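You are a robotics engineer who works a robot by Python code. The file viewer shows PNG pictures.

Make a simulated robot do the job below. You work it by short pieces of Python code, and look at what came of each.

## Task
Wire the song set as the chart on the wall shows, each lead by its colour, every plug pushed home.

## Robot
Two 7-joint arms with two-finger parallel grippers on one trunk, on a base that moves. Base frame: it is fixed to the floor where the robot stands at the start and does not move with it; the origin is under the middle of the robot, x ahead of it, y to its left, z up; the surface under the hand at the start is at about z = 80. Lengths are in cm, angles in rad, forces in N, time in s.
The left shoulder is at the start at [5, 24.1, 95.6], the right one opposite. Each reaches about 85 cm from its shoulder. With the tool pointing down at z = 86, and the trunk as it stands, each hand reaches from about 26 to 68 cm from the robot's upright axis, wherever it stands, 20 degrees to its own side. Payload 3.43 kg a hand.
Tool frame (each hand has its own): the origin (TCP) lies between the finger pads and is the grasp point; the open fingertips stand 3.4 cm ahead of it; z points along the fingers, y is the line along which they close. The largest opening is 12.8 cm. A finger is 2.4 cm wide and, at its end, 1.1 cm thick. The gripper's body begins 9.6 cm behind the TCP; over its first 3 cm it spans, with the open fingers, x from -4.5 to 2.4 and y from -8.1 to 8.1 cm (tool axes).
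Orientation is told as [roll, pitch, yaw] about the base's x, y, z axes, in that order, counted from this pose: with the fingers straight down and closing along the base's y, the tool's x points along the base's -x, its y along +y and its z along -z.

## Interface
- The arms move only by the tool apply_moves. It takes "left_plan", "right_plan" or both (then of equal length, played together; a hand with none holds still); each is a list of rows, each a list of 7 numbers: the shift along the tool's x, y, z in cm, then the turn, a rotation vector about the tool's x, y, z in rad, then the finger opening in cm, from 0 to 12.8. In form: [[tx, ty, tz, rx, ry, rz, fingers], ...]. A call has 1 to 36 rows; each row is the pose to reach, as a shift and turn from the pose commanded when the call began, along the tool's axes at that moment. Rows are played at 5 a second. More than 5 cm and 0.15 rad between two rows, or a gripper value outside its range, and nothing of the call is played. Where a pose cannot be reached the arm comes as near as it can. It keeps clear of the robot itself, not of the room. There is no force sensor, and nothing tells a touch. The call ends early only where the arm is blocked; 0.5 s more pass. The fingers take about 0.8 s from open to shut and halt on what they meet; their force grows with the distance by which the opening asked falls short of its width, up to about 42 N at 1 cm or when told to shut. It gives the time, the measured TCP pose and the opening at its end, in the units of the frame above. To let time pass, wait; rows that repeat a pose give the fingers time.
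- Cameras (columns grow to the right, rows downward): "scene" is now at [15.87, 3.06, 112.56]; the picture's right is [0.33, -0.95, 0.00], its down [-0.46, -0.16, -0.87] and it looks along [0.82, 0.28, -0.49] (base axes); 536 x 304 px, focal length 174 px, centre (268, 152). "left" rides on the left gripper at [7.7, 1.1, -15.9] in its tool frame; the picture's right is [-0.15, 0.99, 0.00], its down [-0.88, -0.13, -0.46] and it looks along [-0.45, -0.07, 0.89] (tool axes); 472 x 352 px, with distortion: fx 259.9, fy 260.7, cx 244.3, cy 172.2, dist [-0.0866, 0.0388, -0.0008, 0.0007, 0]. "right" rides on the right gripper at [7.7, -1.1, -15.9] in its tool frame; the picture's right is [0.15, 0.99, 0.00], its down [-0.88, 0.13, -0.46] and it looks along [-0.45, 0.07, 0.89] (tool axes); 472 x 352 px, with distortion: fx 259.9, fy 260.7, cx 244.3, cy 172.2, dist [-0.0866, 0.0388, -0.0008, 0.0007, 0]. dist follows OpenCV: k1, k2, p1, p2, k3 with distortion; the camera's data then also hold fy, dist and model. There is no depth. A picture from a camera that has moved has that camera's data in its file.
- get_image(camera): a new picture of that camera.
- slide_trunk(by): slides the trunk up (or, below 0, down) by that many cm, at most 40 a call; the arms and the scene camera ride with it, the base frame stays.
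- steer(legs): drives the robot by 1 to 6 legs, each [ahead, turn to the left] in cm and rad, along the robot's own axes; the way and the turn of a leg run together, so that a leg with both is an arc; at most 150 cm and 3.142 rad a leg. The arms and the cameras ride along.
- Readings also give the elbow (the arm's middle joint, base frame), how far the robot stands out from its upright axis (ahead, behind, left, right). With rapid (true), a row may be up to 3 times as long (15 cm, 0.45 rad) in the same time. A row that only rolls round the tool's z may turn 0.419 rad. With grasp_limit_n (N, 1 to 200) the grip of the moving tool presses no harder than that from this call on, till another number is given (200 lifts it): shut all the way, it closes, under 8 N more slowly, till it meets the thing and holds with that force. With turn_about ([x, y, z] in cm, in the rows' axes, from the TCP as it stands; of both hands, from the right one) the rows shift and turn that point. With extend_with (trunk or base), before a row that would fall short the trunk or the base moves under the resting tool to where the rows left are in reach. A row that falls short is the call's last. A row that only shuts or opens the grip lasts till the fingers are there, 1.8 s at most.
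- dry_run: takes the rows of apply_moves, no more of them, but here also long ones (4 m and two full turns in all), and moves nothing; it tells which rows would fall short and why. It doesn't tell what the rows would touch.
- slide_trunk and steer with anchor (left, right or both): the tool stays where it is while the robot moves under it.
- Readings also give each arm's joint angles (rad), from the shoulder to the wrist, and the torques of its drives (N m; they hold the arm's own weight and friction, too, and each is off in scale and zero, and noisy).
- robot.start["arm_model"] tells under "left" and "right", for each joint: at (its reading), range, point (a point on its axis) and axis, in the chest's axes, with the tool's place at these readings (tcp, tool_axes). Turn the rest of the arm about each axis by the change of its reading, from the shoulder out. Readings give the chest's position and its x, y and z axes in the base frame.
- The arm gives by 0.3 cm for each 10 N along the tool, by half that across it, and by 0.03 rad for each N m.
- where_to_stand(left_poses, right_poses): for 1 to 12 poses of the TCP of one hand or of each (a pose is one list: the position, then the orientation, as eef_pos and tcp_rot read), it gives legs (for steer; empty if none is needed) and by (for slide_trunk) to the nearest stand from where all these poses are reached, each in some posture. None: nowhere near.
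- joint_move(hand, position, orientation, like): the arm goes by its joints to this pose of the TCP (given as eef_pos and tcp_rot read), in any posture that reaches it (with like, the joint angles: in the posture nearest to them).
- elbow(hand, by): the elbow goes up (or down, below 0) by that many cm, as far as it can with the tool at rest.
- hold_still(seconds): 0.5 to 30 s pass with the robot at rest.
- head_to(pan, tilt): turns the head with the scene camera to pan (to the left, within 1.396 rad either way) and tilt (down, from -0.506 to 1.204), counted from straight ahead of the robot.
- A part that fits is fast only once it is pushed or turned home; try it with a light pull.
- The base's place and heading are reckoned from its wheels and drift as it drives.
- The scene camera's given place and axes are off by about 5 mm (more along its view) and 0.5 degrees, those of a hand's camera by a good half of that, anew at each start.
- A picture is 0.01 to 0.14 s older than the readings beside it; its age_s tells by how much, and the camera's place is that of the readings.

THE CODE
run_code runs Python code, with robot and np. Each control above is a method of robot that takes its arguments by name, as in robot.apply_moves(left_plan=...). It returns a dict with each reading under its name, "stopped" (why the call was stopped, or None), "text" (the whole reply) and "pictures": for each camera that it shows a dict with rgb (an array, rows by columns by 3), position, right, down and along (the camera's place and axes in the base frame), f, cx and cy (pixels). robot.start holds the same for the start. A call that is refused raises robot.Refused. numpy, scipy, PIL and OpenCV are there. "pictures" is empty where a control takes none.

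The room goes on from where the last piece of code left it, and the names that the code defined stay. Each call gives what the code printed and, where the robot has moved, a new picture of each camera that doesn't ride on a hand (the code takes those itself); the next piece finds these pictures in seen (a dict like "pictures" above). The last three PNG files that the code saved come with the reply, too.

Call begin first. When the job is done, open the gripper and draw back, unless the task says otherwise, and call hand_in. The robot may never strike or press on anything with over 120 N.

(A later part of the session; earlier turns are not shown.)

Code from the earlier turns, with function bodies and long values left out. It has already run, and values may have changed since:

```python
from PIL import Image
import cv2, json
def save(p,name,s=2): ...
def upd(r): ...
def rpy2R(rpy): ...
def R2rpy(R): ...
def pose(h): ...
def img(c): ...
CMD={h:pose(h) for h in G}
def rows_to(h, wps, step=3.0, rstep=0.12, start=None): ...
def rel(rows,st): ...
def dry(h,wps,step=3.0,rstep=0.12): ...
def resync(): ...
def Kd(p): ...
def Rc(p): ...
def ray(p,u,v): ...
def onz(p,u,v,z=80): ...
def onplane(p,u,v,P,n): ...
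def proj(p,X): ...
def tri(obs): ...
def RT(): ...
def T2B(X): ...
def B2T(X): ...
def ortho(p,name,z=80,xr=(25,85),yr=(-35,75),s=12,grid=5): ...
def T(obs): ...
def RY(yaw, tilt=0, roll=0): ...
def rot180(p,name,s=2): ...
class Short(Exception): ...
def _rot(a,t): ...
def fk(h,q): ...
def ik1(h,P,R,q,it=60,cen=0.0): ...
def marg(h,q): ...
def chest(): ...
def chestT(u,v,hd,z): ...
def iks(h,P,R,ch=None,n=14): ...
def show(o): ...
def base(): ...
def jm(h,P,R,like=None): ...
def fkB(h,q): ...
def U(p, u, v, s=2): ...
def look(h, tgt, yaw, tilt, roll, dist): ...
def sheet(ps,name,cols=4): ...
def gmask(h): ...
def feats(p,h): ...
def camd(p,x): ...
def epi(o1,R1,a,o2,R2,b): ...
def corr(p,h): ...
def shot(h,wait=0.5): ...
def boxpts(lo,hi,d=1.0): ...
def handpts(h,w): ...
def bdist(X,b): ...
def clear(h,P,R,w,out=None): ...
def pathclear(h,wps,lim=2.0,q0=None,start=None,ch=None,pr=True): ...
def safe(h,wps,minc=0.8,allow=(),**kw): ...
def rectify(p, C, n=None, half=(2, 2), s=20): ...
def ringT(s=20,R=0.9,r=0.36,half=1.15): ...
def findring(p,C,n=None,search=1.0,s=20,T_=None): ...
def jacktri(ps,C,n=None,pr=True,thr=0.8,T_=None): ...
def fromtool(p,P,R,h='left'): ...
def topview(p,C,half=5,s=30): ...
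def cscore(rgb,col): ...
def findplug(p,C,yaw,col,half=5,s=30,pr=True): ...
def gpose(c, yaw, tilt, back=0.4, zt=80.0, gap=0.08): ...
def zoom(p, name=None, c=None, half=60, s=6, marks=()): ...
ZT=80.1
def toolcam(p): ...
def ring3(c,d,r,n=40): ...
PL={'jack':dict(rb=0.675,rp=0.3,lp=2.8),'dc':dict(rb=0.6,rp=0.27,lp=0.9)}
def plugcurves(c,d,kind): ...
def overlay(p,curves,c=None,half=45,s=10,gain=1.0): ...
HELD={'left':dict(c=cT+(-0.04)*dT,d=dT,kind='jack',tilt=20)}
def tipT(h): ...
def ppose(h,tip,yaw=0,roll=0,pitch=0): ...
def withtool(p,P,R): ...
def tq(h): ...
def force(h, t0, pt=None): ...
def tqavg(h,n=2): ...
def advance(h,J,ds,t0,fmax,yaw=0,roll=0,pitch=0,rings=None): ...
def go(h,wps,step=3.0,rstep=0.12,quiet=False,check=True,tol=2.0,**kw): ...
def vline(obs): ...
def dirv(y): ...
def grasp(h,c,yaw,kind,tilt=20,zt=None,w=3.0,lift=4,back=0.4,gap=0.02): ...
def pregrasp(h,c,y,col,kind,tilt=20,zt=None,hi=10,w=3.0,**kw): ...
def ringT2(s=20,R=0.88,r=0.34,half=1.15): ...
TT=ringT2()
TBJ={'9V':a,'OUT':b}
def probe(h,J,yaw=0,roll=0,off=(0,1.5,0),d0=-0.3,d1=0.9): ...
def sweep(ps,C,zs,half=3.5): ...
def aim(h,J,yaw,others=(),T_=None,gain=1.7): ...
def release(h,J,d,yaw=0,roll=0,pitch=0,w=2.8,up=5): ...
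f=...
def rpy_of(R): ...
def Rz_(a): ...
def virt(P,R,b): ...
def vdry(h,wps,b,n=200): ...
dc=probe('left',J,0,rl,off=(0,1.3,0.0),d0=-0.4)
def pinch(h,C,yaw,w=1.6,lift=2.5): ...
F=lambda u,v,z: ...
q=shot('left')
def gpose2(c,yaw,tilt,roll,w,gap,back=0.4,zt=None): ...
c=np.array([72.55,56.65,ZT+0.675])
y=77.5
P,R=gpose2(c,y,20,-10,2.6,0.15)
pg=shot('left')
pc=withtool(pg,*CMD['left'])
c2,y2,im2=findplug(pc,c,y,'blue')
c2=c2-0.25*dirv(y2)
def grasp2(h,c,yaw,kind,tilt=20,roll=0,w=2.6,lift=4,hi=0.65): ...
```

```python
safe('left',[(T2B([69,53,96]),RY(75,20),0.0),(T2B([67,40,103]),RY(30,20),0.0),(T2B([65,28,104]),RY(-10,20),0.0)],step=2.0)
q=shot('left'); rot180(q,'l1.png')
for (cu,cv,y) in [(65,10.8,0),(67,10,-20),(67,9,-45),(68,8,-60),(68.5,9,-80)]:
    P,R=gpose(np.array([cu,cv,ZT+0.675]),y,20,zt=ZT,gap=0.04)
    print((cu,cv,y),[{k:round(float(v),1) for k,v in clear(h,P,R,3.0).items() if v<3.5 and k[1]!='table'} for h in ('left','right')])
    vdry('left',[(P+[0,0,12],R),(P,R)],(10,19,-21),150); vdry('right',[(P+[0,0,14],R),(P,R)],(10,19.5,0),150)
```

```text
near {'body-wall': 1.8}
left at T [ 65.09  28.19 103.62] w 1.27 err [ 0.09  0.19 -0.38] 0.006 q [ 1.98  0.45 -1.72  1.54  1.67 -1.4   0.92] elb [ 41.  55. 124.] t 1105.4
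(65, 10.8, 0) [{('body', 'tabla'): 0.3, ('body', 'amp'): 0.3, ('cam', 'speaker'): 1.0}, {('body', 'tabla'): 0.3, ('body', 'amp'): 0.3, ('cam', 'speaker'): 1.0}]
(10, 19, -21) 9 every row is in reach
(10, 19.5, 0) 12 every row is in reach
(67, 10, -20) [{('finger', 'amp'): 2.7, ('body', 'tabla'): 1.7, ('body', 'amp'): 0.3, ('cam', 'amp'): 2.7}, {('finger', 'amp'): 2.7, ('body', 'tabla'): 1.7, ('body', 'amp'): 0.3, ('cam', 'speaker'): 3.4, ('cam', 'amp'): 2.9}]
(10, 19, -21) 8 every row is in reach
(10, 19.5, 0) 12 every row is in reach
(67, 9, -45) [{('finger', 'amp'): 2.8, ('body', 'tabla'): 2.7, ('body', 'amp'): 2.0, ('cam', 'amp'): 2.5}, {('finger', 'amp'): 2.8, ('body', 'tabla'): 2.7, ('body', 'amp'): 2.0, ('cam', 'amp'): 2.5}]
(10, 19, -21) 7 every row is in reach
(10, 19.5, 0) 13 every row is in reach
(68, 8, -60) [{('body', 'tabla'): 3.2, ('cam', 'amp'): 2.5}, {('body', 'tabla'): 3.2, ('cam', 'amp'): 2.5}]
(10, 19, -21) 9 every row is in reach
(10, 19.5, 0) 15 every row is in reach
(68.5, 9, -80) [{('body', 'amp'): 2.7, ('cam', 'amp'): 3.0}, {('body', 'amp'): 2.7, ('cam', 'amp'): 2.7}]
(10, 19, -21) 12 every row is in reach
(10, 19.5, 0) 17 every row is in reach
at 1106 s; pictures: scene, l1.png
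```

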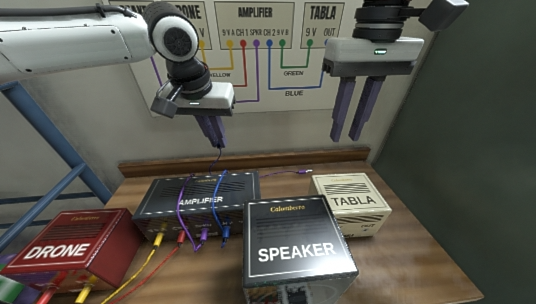

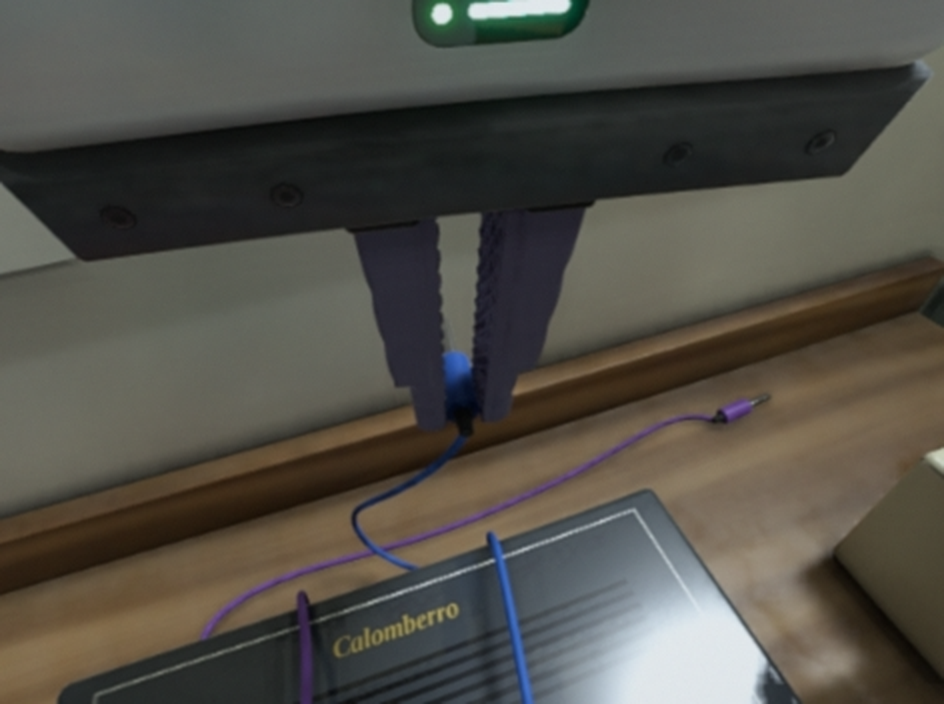

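```python
safe('right',[(T2B([57,5,111]),RY(0,0),3.0)],quiet=True)
r=upd(robot.steer(legs=[[0,np.radians(-21)]],anchor='left')); print(r['stopped'],base(),np.round(B2T(r['right_elbow']))); upd(robot.hold_still(seconds=0.5)); resync()
safe('right',[(T2B([48,-16,111]),RY(-20,0),3.0)],quiet=True)
def cpose(h,c,yaw,roll=0):
    R=RY(yaw,HELD[h]['tilt'],roll); return T2B(c)-R@HELD[h]['c'],R
cP=np.array([67,7,ZT+0.675]); yP=-72
safe('left',[cpose('left',[67.5,14,95],-55),cpose('left',cP+[0,-1.5,6],yP),cpose('left',cP+[0,0,1.5],yP)],step=1.5)
q=shot('left'); rot180(q,'l1.png'); H=HELD['left']; Image.fromarray(overlay(toolcam(q),plugcurves(H['c'],H['d'],'jack'),gain=1.5,half=42)).save('l0.png')
```

```text
None [  9.6  19.5 -21.4] [ 23. -25. 129.]
  near {'finger-table': 1.7}
left at T [66.49  8.53 85.48] w 1.27 err [-0.03  0.07  0.08] 0.004 q [ 1.62  0.56 -1.79  1.49  1.61 -1.03  0.04] elb [ 54.  44. 113.] t 1116.8
at 1117 s; pictures: scene, l1.png, l0.png
```

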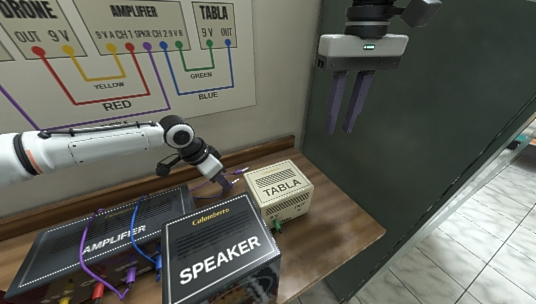

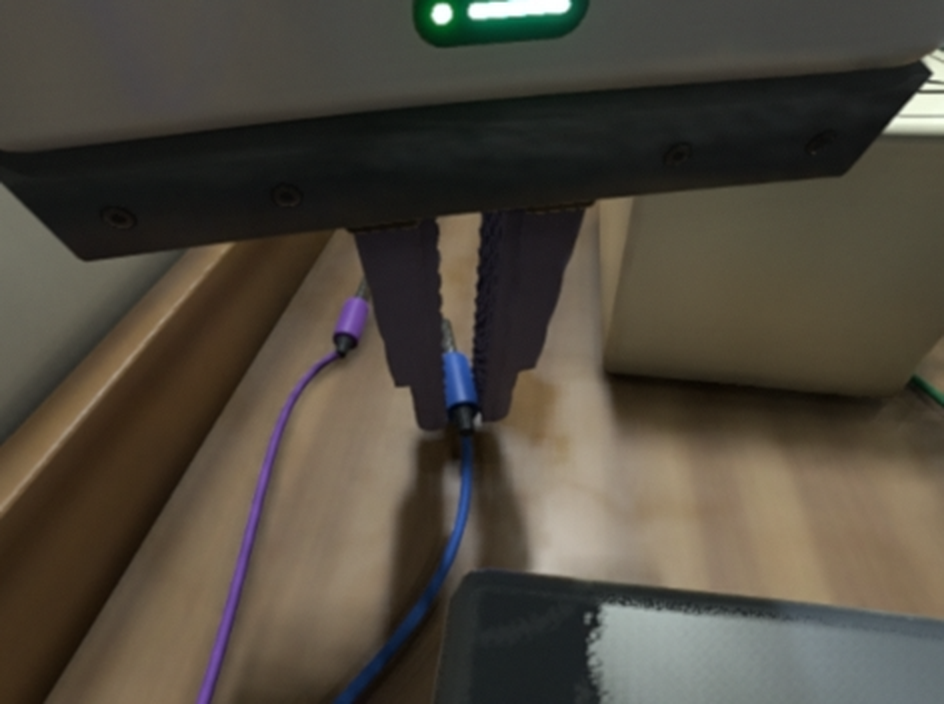

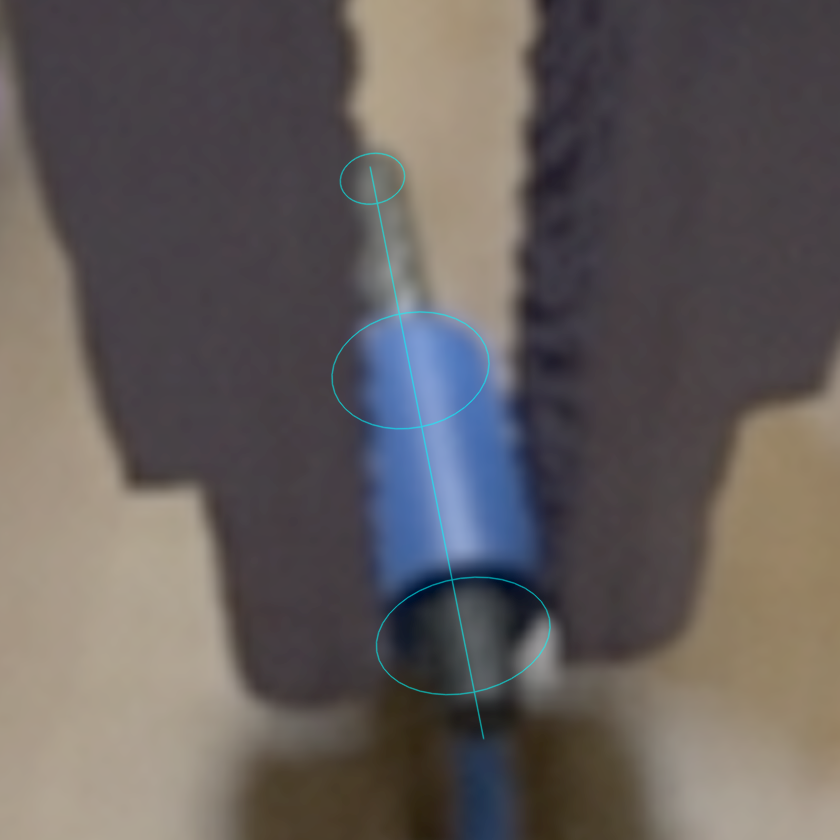

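```python
def place(h,c,y):
    go(h,[cpose(h,c+[0,0,0.5],y)],quiet=True,step=1.0); t0=tqavg(h,2); L=[]
    for dz in np.arange(0.35,-0.6,-0.1):
        go(h,[cpose(h,c+[0,0,dz],y)],quiet=True); upd(robot.hold_still(seconds=0.5)); Fz=force(h,t0,[0,0,3.4])[2]; L.append((round(float(dz),2),round(float(Fz),1)))
        if Fz>1.8: break
    print(L); P,R=cpose(h,c+[0,0,dz+Fz/25+0.02],y); ims=[]
    for w in (1.7,2.4,3.4):
        go(h,[(P,R,w)]*3,quiet=True); upd(robot.hold_still(seconds=1.0)); ims.append(shot(h))
    go(h,[(P-R[:,2]*4,R,3.4)],step=1.0); upd(robot.hold_still(seconds=1.0)); ims.append(shot(h))
    Image.fromarray(np.hstack([cv2.resize(q['rgb'][::-1,::-1][120:300,160:310],None,fx=2.7,fy=2.7,interpolation=cv2.INTER_CUBIC) for q in ims])).save('l0.png'); return ims[-1]
q=place('left',cP,yP); rot180(q,'l1.png'); c2,y2,im=findplug(q,cP,yP,'blue')
```

```text
[(0.35, -0.4), (0.25, 0.1), (0.15, -0.4), (0.05, -0.1), (-0.05, -0.1), (-0.15, -0.2), (-0.25, -0.1), (-0.35, 3.0)]
left at T [66.11  9.78 87.54] w 3.36 err [0.01 0.01 0.09] 0.002 q [ 1.68  0.61 -1.82  1.55  1.65 -1.04  0.04] elb [ 53.  46. 115.] t 1136.6
blue centre [67.37  6.47] yaw -84.6 L 3.35 W 1.40
at 1138 s; pictures: scene, l0.png, l1.png
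```

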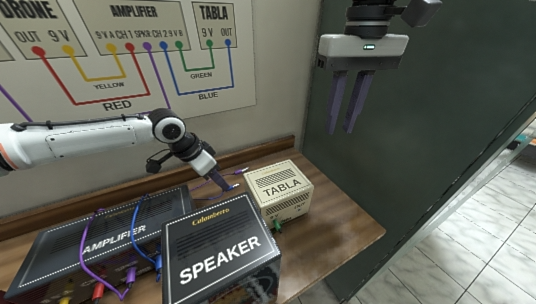

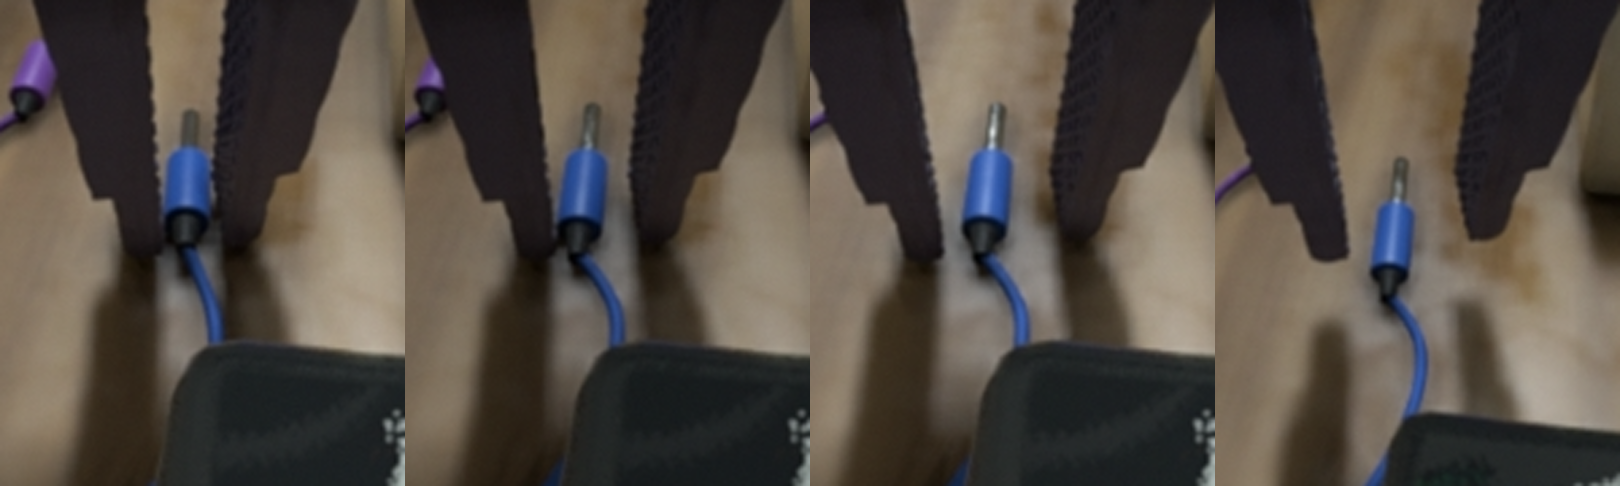

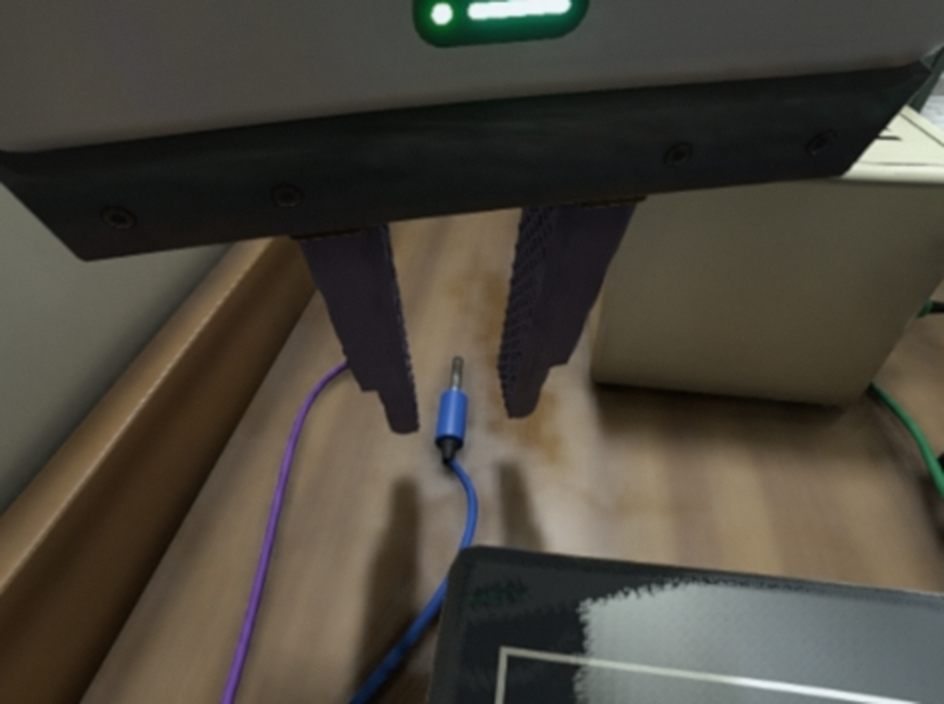

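```python
HELD.pop('left',None)
safe('left',[(T2B([65,14,99]),RY(-60,15),3.0),(T2B([63,24,106]),RY(-20,0),3.0)],quiet=True)
safe('right',[(T2B([50,-10,111]),RY(-20,0),3.0)],quiet=True)
r=upd(robot.steer(legs=[[0,np.radians(21.2)]])); print(r['stopped'],base(),np.round(B2T(r['right_elbow'])),np.round(B2T(r['left_elbow'])),B2T(pose('left')[0])); upd(robot.hold_still(seconds=0.5)); resync()
safe('right',[(T2B([65,7,106]),RY(-50,5),3.0),(T2B([67.2,10,97]),RY(-84,15),4.0)])
q=shot('right'); rot180(q,'l1.png'); c1,y1,im=findplug(q,np.array([67.4,6.5,ZT+0.675]),-84,'blue')
```

```text
None [ 9.6 19.5 -0.2] [ 38. -16. 130.] [ 36.  63. 124.] [ 57.67542581  42.73955378 106.11      ]
right at T [67.22 10.07 97.07] w 3.99 err [0.02 0.07 0.07] 0.002 q [ 1.99 -0.02 -2.19  0.92  2.08 -1.54  2.23] elb [ 43.  -3. 124.] t 1147.5
blue centre [67.09  6.59] yaw -84.4 L 3.21 W 1.40
at 1148 s; pictures: scene, l1.png
```

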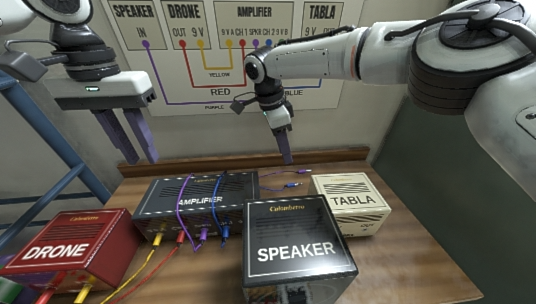

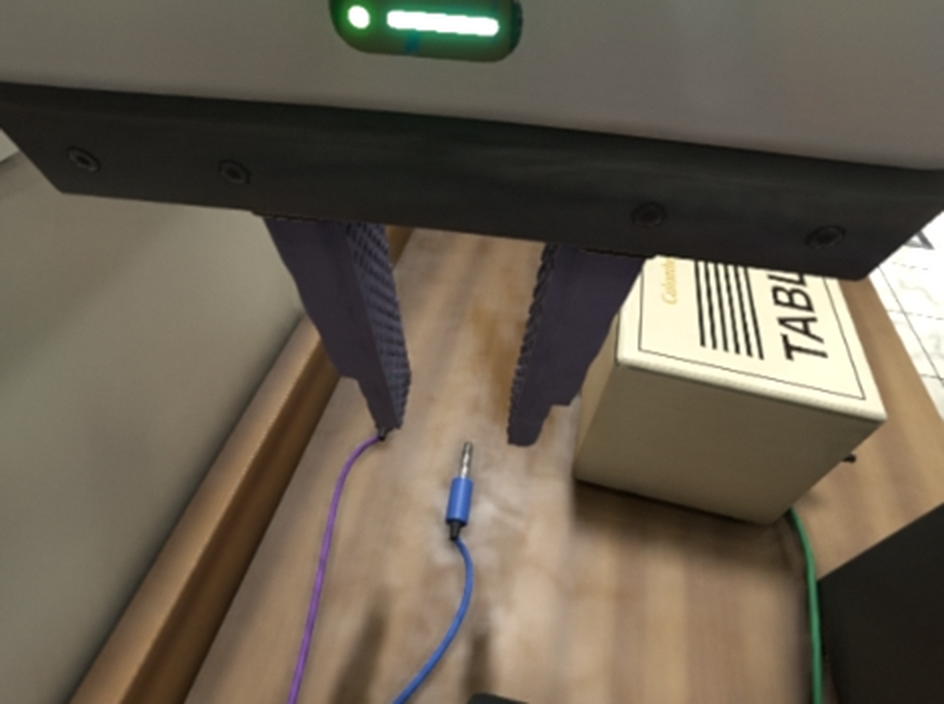

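```python
c2,y2=pregrasp('right',c1,y1,'blue','jack',tilt=20,hi=7)
print(c2,y2)
```

```text
near {'finger-table': 0.0} joint margin 0.25 q [ 1.79 -0.05 -2.32  0.97  1.96 -1.36  2.33]
right at T [66.92  8.09 86.14] w 2.98 err [-0.03  0.02 -0.11] 0.005 q [ 1.79  0.   -2.18  0.99  1.86 -1.45  2.34] elb [ 45.  -4. 117.] t 1149.4
blue centre [67.37  6.27] yaw -85.4 L 3.37 W 1.41
[67.33718188  6.63295355 80.775     ] -85.42530117649635
at 1150 s; pictures: scene, l2.png, l1.png
```

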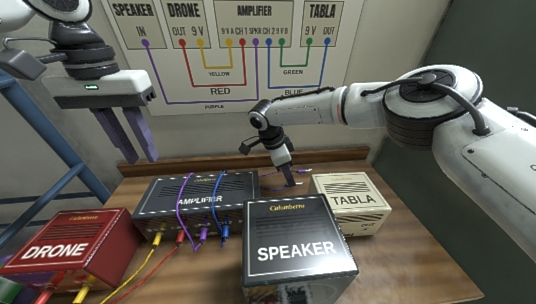

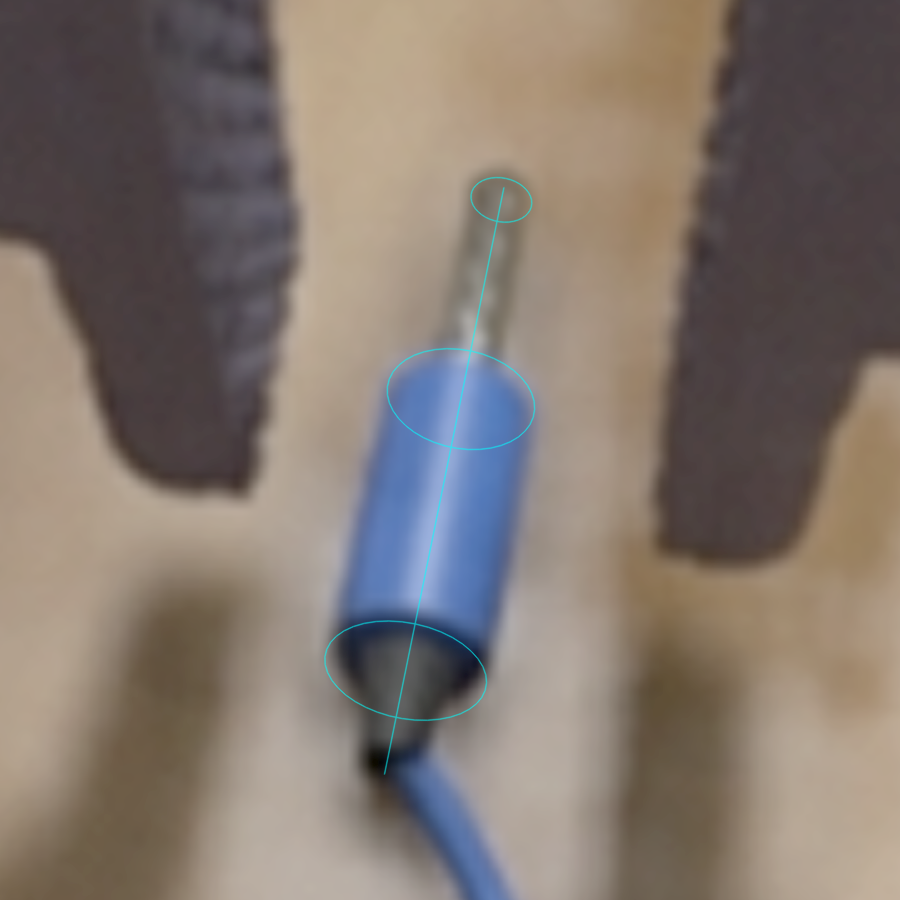

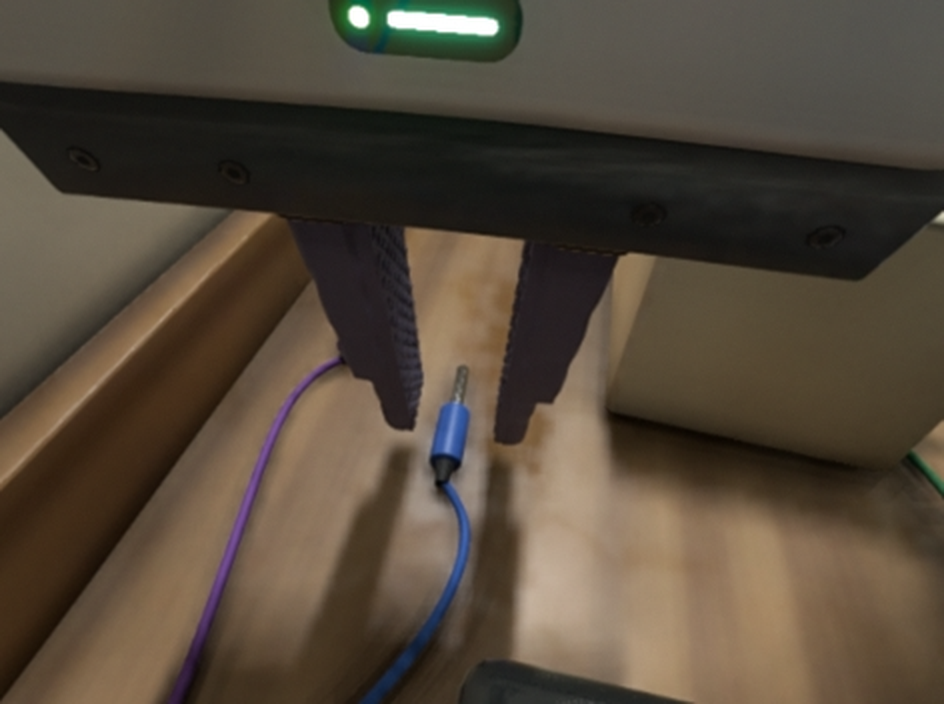

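```python
pre,p=grasp2('right',c2,y2,'jack',tilt=20,roll=0,w=3.0,hi=0.45); print(HELD['right'])
```

```text
{('finger', 'table'): 0.0, ('cam', 'amp'): 2.7}
touch [(0.45, 0.4), (0.35, 0.0), (0.25, -0.3), (0.15, -0.2), (0.05, -0.2), (-0.05, 0.3), (-0.15, 2.4)] table at 80.05
right at T [67.37  8.14 87.68] w 1.24 err [0.15 0.04 0.01] 0.005 q [ 1.8   0.   -2.14  0.96  1.85 -1.5   2.33] elb [ 45.  -3. 118.] t 1163.9
{'c': array([-3.75877048e-01,  1.49443971e-14,  3.27653590e+00]), 'd': array([-9.39692621e-01,  1.06822335e-16,  3.42020143e-01]), 'kind': 'jack', 'tilt': 20}
at 1165 s; pictures: scene, l0.png
```

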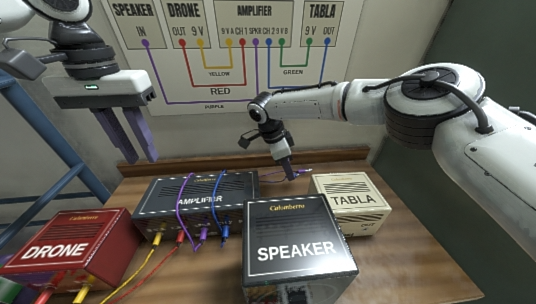

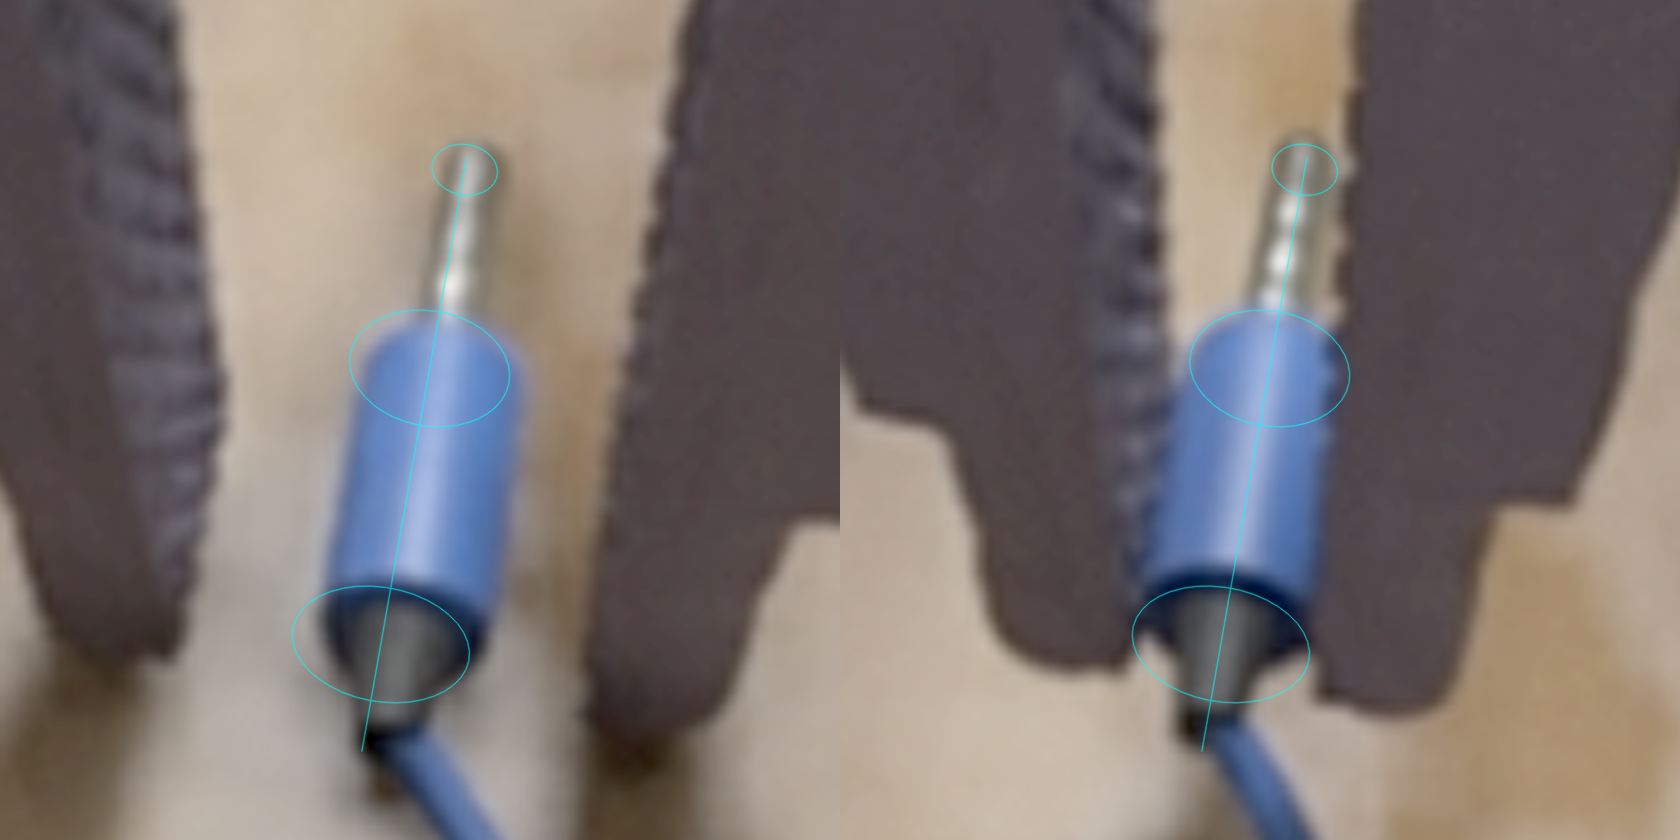

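```python
HELD['right']['c']=HELD['right']['c']+0.1*HELD['right']['d']
safe('right',[(T2B([66,9,99]),RY(-65,20),0.0),(T2B([62,9,110]),RY(-25,20),0.0)],step=2.0)
r=upd(robot.steer(legs=[[-11.5,0]],anchor='right')); print(r['stopped'],base(),np.round(B2T(r['right_elbow']))); upd(robot.hold_still(seconds=0.5)); resync()
safe('right',[(T2B([52,4,111]),RY(-10,20),0.0)],step=2.0)
q=shot('right'); rot180(q,'l1.png'); q=shot('left'); rot180(q,'l2.png')
p=img('scene'); Image.fromarray(p['rgb'][60:260,140:400]).resize((1300,1000),Image.LANCZOS).save('s0.png')
```

```text
right at T [ 62.2    8.85 109.81] w 1.24 err [ 0.2  -0.15 -0.19] 0.005 q [ 2.24  0.33 -1.86  1.48  1.85 -1.56  1.49] elb [ 39. -13. 130.] t 1167.4
None [-1.6 19.2 -0. ] [ 31.  -5. 126.]
right at T [ 51.94   4.05 111.05] w 1.24 err [-0.06  0.05  0.05] 0.003 q [ 2.22  0.51 -1.82  1.53  1.81 -1.54  1.14] elb [ 26. -18. 129.] t 1172.5
at 1174 s; pictures: scene, l1.png, l2.png, s0.png
```

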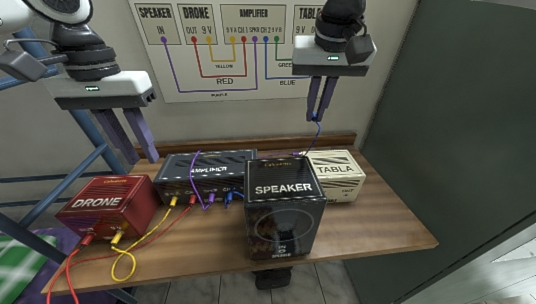

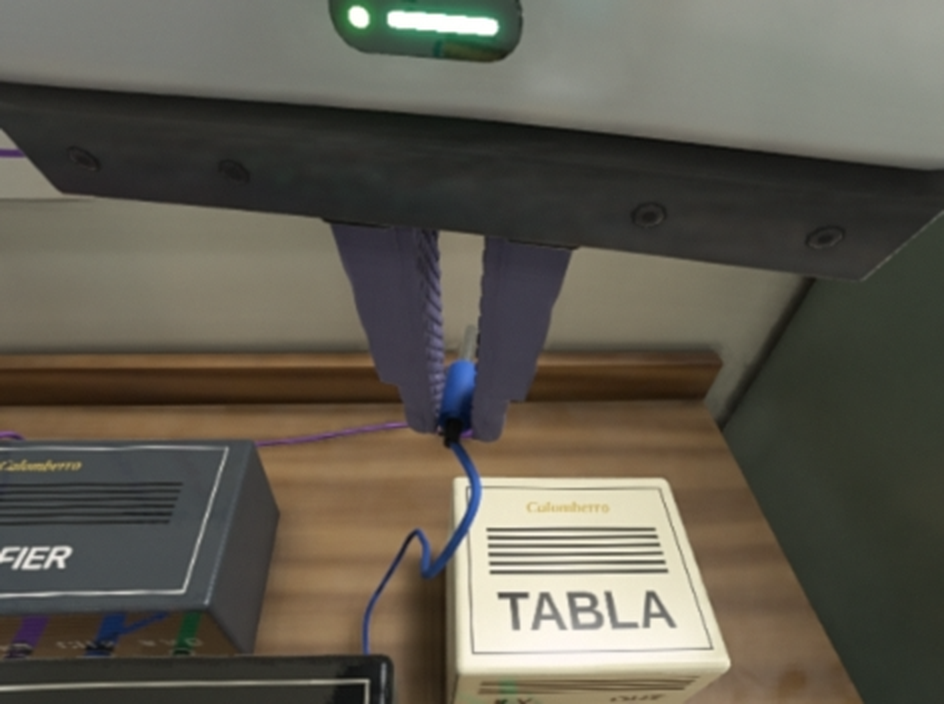

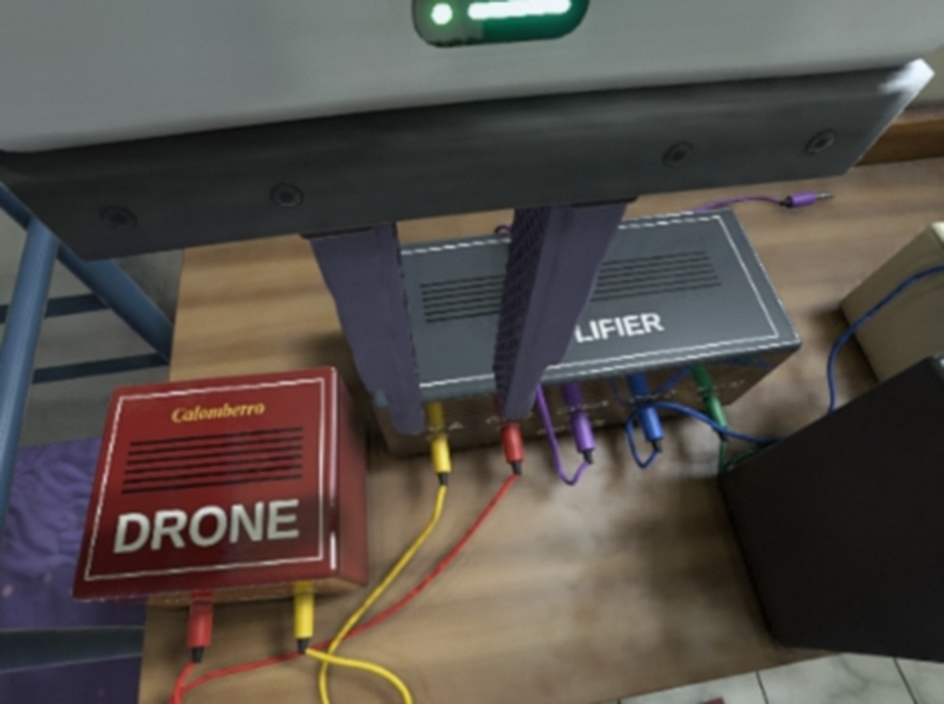

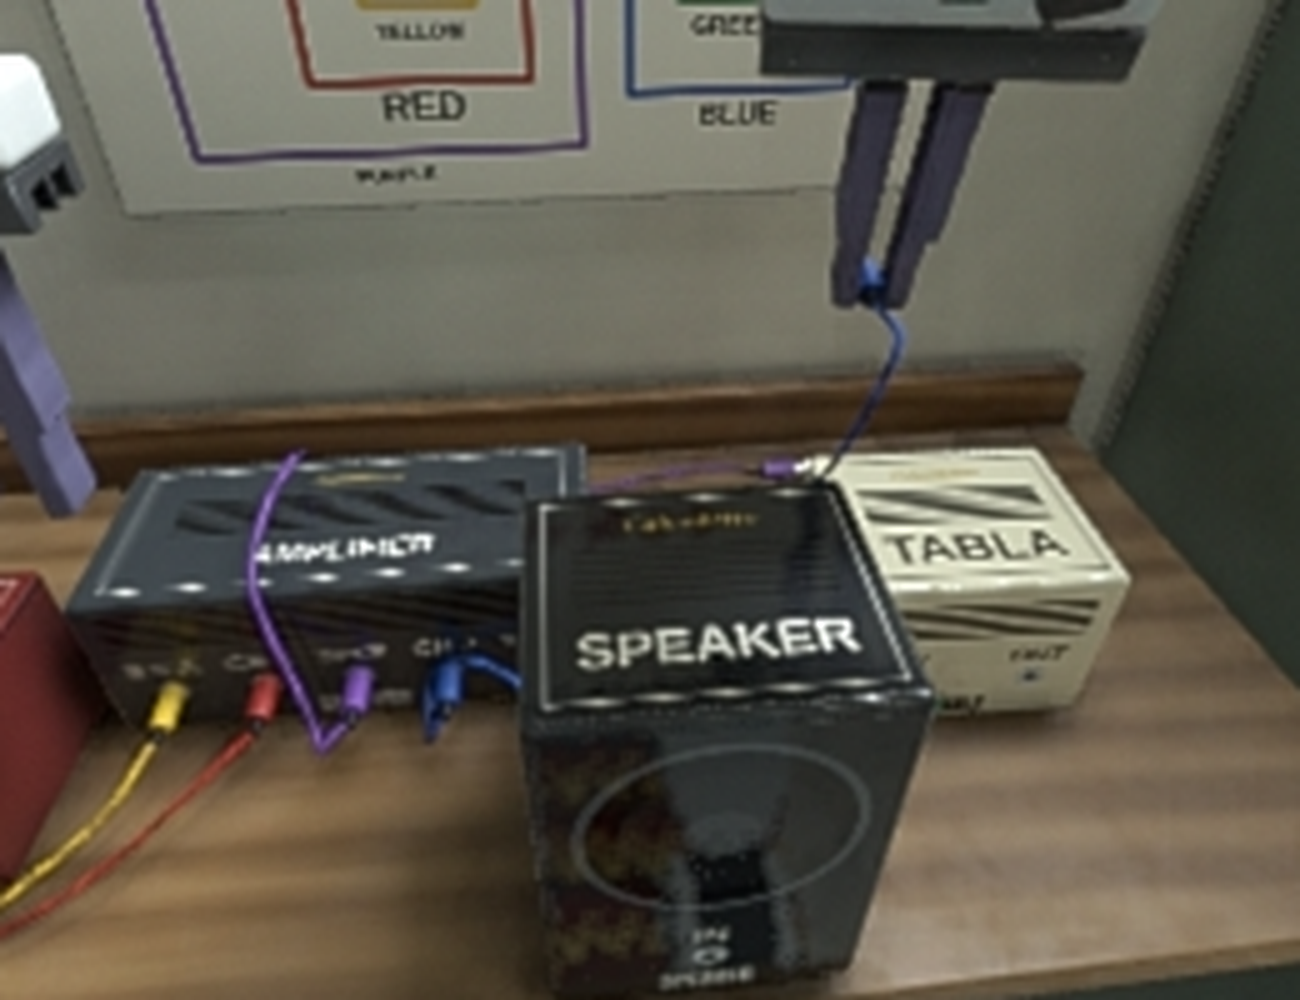

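```python
J=np.array(TBJ['OUT'])+[0.3,0,0.05]; yw=-1; rl=0; print(J)
safe('right',[ppose('right',[50,2,104],yw,rl),ppose('right',[44,-1,99],yw,rl),ppose('right',[42.5,-6,92],yw,rl),ppose('right',J+[-3.5,-1.5,2],yw,rl)],step=1.5)
qa=shot('right'); rot180(qa,'l1.png')
p=img('scene'); Image.fromarray(p['rgb'][100:280,200:420]).resize((1100,900),Image.LANCZOS).save('s0.png')
print(findring(withtool(qa,*CMD['right']),J,yw,T_=TT))
```

```text
[47.16461163 -8.8767048  84.03169528]
right at T [ 37.67 -10.27  89.22] w 1.24 err [-0.12 -0.    0.24] 0.003 q [ 2.02  1.31 -2.1   2.37  1.27 -1.26  1.11] elb [ 12. -34. 116.] t 1179.0
(array([47.16513244, -8.8468675 , 84.15184466]), 0.5208180546760559)
at 1179 s; pictures: scene, l1.png, s0.png
```

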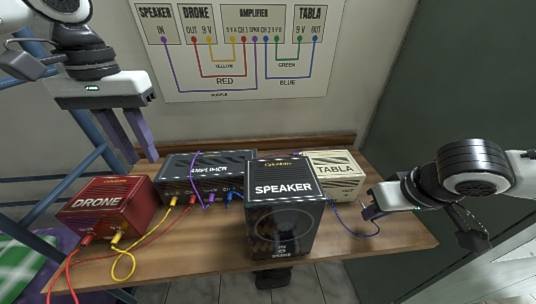

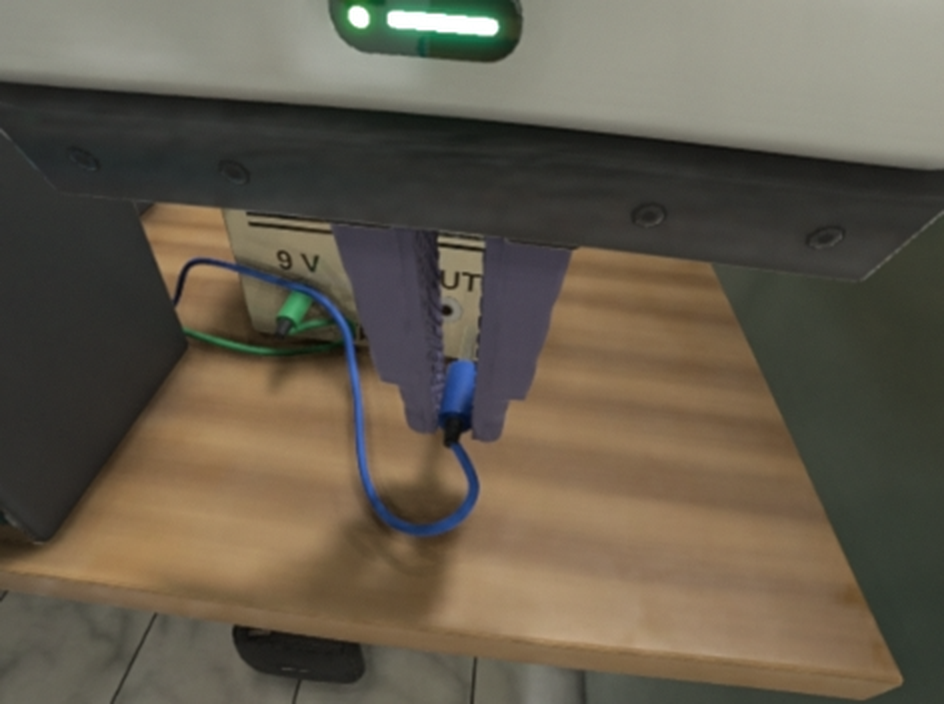

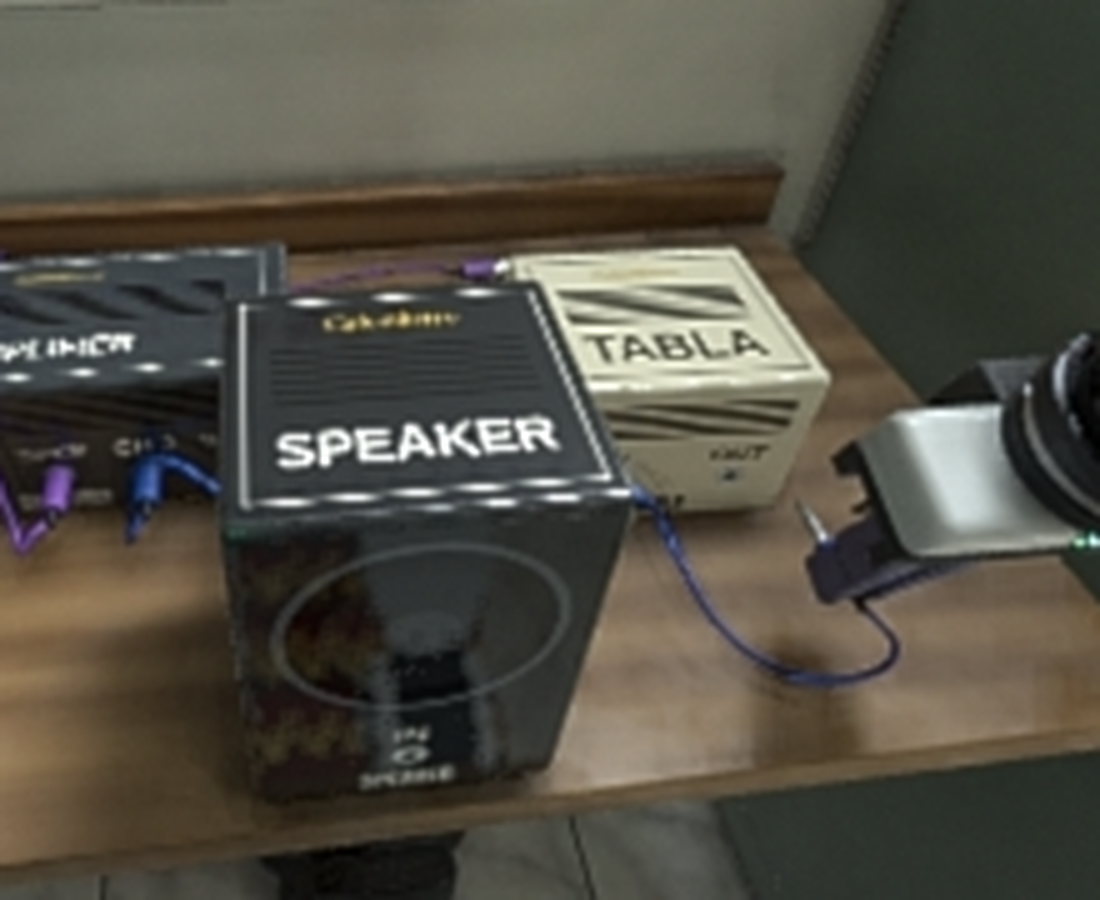

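```python
ps=[]
for off in ([-2.2,-3.5,0.3],[-2.2,-0.9,0.6]):
    safe('right',[ppose('right',J+off,yw,rl)],step=1.0,quiet=True); q=shot('right'); pc=withtool(q,*CMD['right']); ps.append(pc); f,s=findring(pc,J,yw,T_=TT); print(np.round(f-J,3),round(s,2))
J[1]=f[1]
dc=probe('right',J,yw,rl,off=(0,-1.4,0.0),d0=-0.5)
J=J+(dc-0.07)*dirv(yw)
go('right',[ppose('right',J+[-0.9,-0.6,0.0],yw,rl)],step=1.0); p1=aim('right',J,yw,T_=TT,gain=1.2)
go('right',[ppose('right',J+[-0.6,0,0],yw,rl)],step=1.0)
p1=aim('right',J,yw,T_=TT,gain=1.2); print(J)
```

```text
Traceback (most recent call last):
  File "code167", line 3, in <module>
    safe('right',[ppose('right',J+off,yw,rl)],step=1.0,quiet=True); q=shot('right'); pc=withtool(q,*CMD['right']); ps.append(pc); f,s=findring(pc,J,yw,T_=TT); print(np.round(f-J,3),round(s,2))
                                                                                                                                                                              ~^~
TypeError: unsupported operand type(s) for -: 'NoneType' and 'float'
at 1181 s; pictures: scene
```

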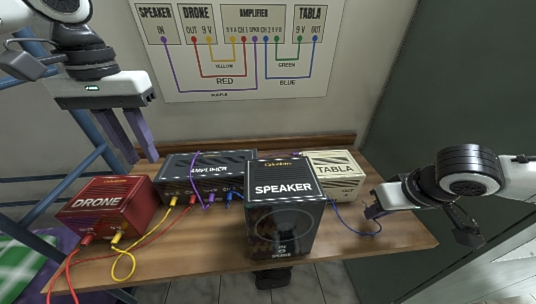

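```python
rot180(q,'l2.png')
safe('right',[ppose('right',J+[-2.2,-0.9,0.6],yw,rl)],step=1.0,quiet=True)
p1=aim('right',J,yw,T_=TT,gain=1.2); rot180(p1,'l1.png')
```

```text
ring [0.002 0.109 0.29 ] 0.7
at 1182 s; pictures: scene, l2.png, l0.png, l1.png
```

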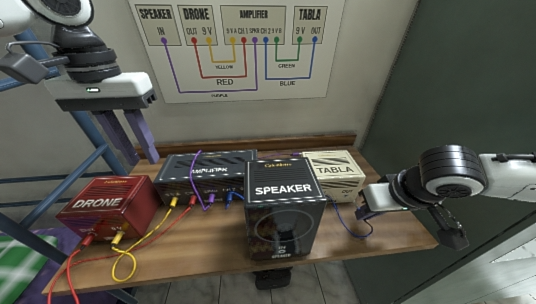

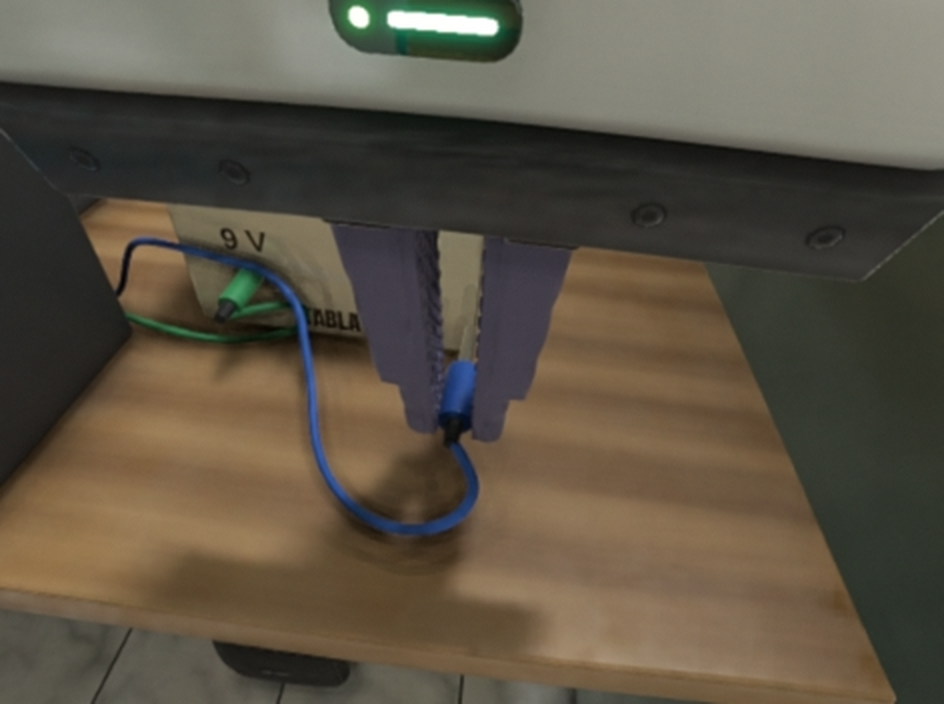

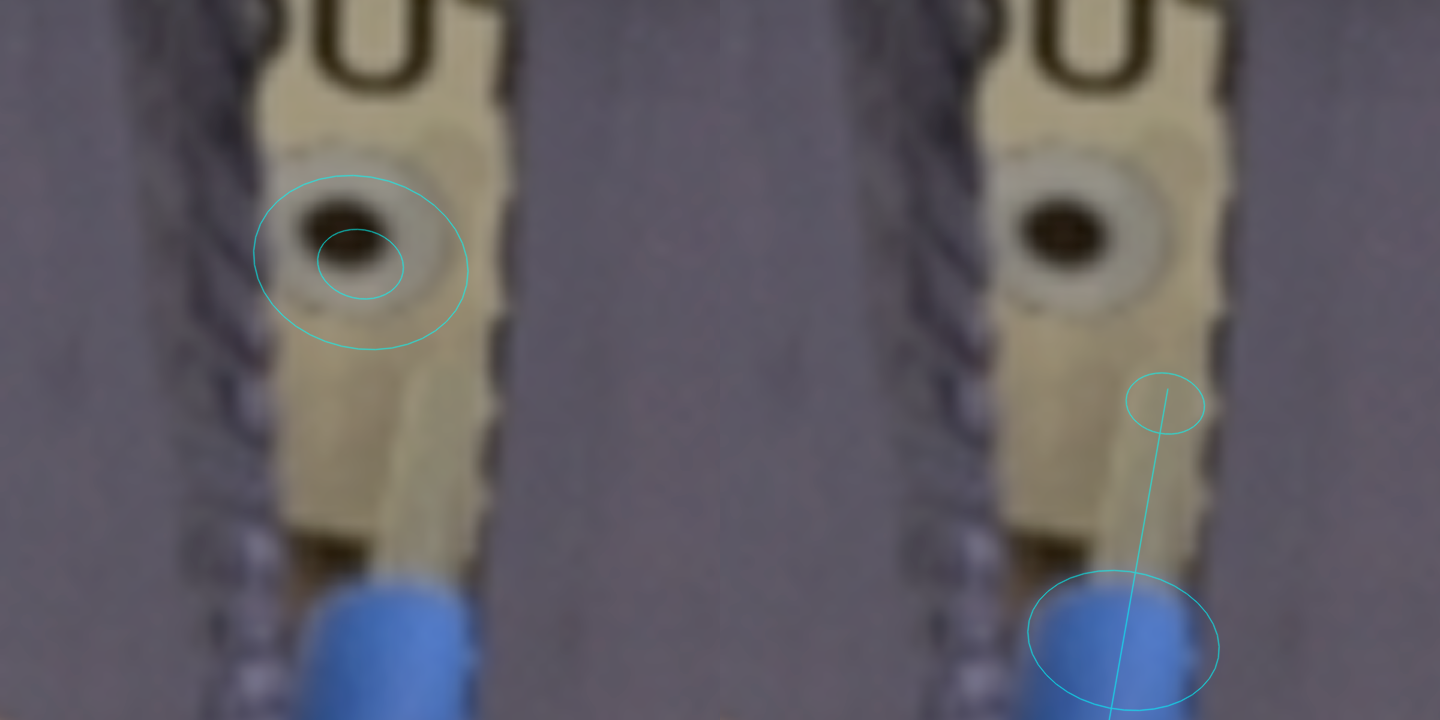

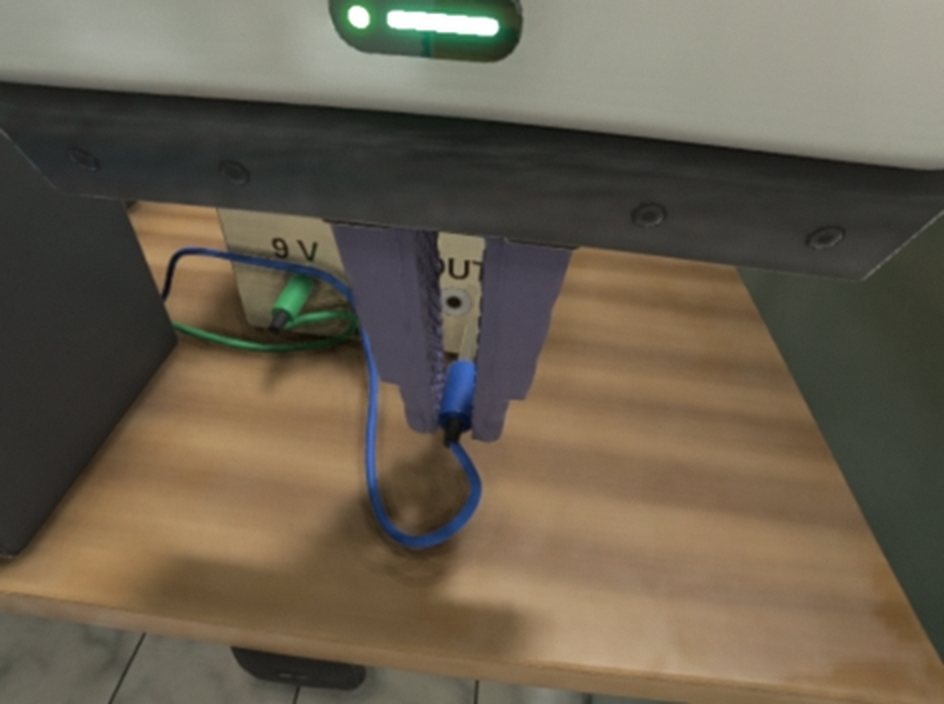

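```python
J=J+[0,0.11,0]
dc=probe('right',J,yw,rl,off=(0,-1.4,0.0),d0=-0.3,d1=1.1)
J=J+(dc-0.07)*dirv(yw)
go('right',[ppose('right',J+[-1.1,-0.8,0.0],yw,rl)],step=1.0); p1=aim('right',J,yw,T_=TT,gain=1.2)
go('right',[ppose('right',J+[-0.6,0,0],yw,rl)],step=1.0)
p1=aim('right',J,yw,T_=TT,gain=1.2); print(J)
```

```text
[(-0.3, 0.1), (-0.2, -0.1), (-0.1, -0.0), (0.0, -0.0), (0.1, 0.1), (0.2, 0.1), (0.3, -0.2), (0.4, 2.6), (0.5, 4.5)] contact at 0.22
right at T [40.12 -9.62 86.9 ] w 1.24 err [-0.21 -0.16 -0.08] 0.006 q [ 1.99  1.2  -2.15  2.28  1.24 -1.18  1.15] elb [ 15. -33. 116.] t 1199.5
ring [0.    0.015 0.051] 0.74
right at T [40.78 -8.48 87.15] w 1.24 err [-0.06  0.19  0.17] 0.006 q [ 1.98  1.16 -2.14  2.26  1.24 -1.18  1.18] elb [ 16. -33. 117.] t 1200.5
ring [0.    0.004 0.05 ] 0.74
[47.31029502 -8.76924771 84.03169528]
at 1201 s; pictures: scene, l0.png
```

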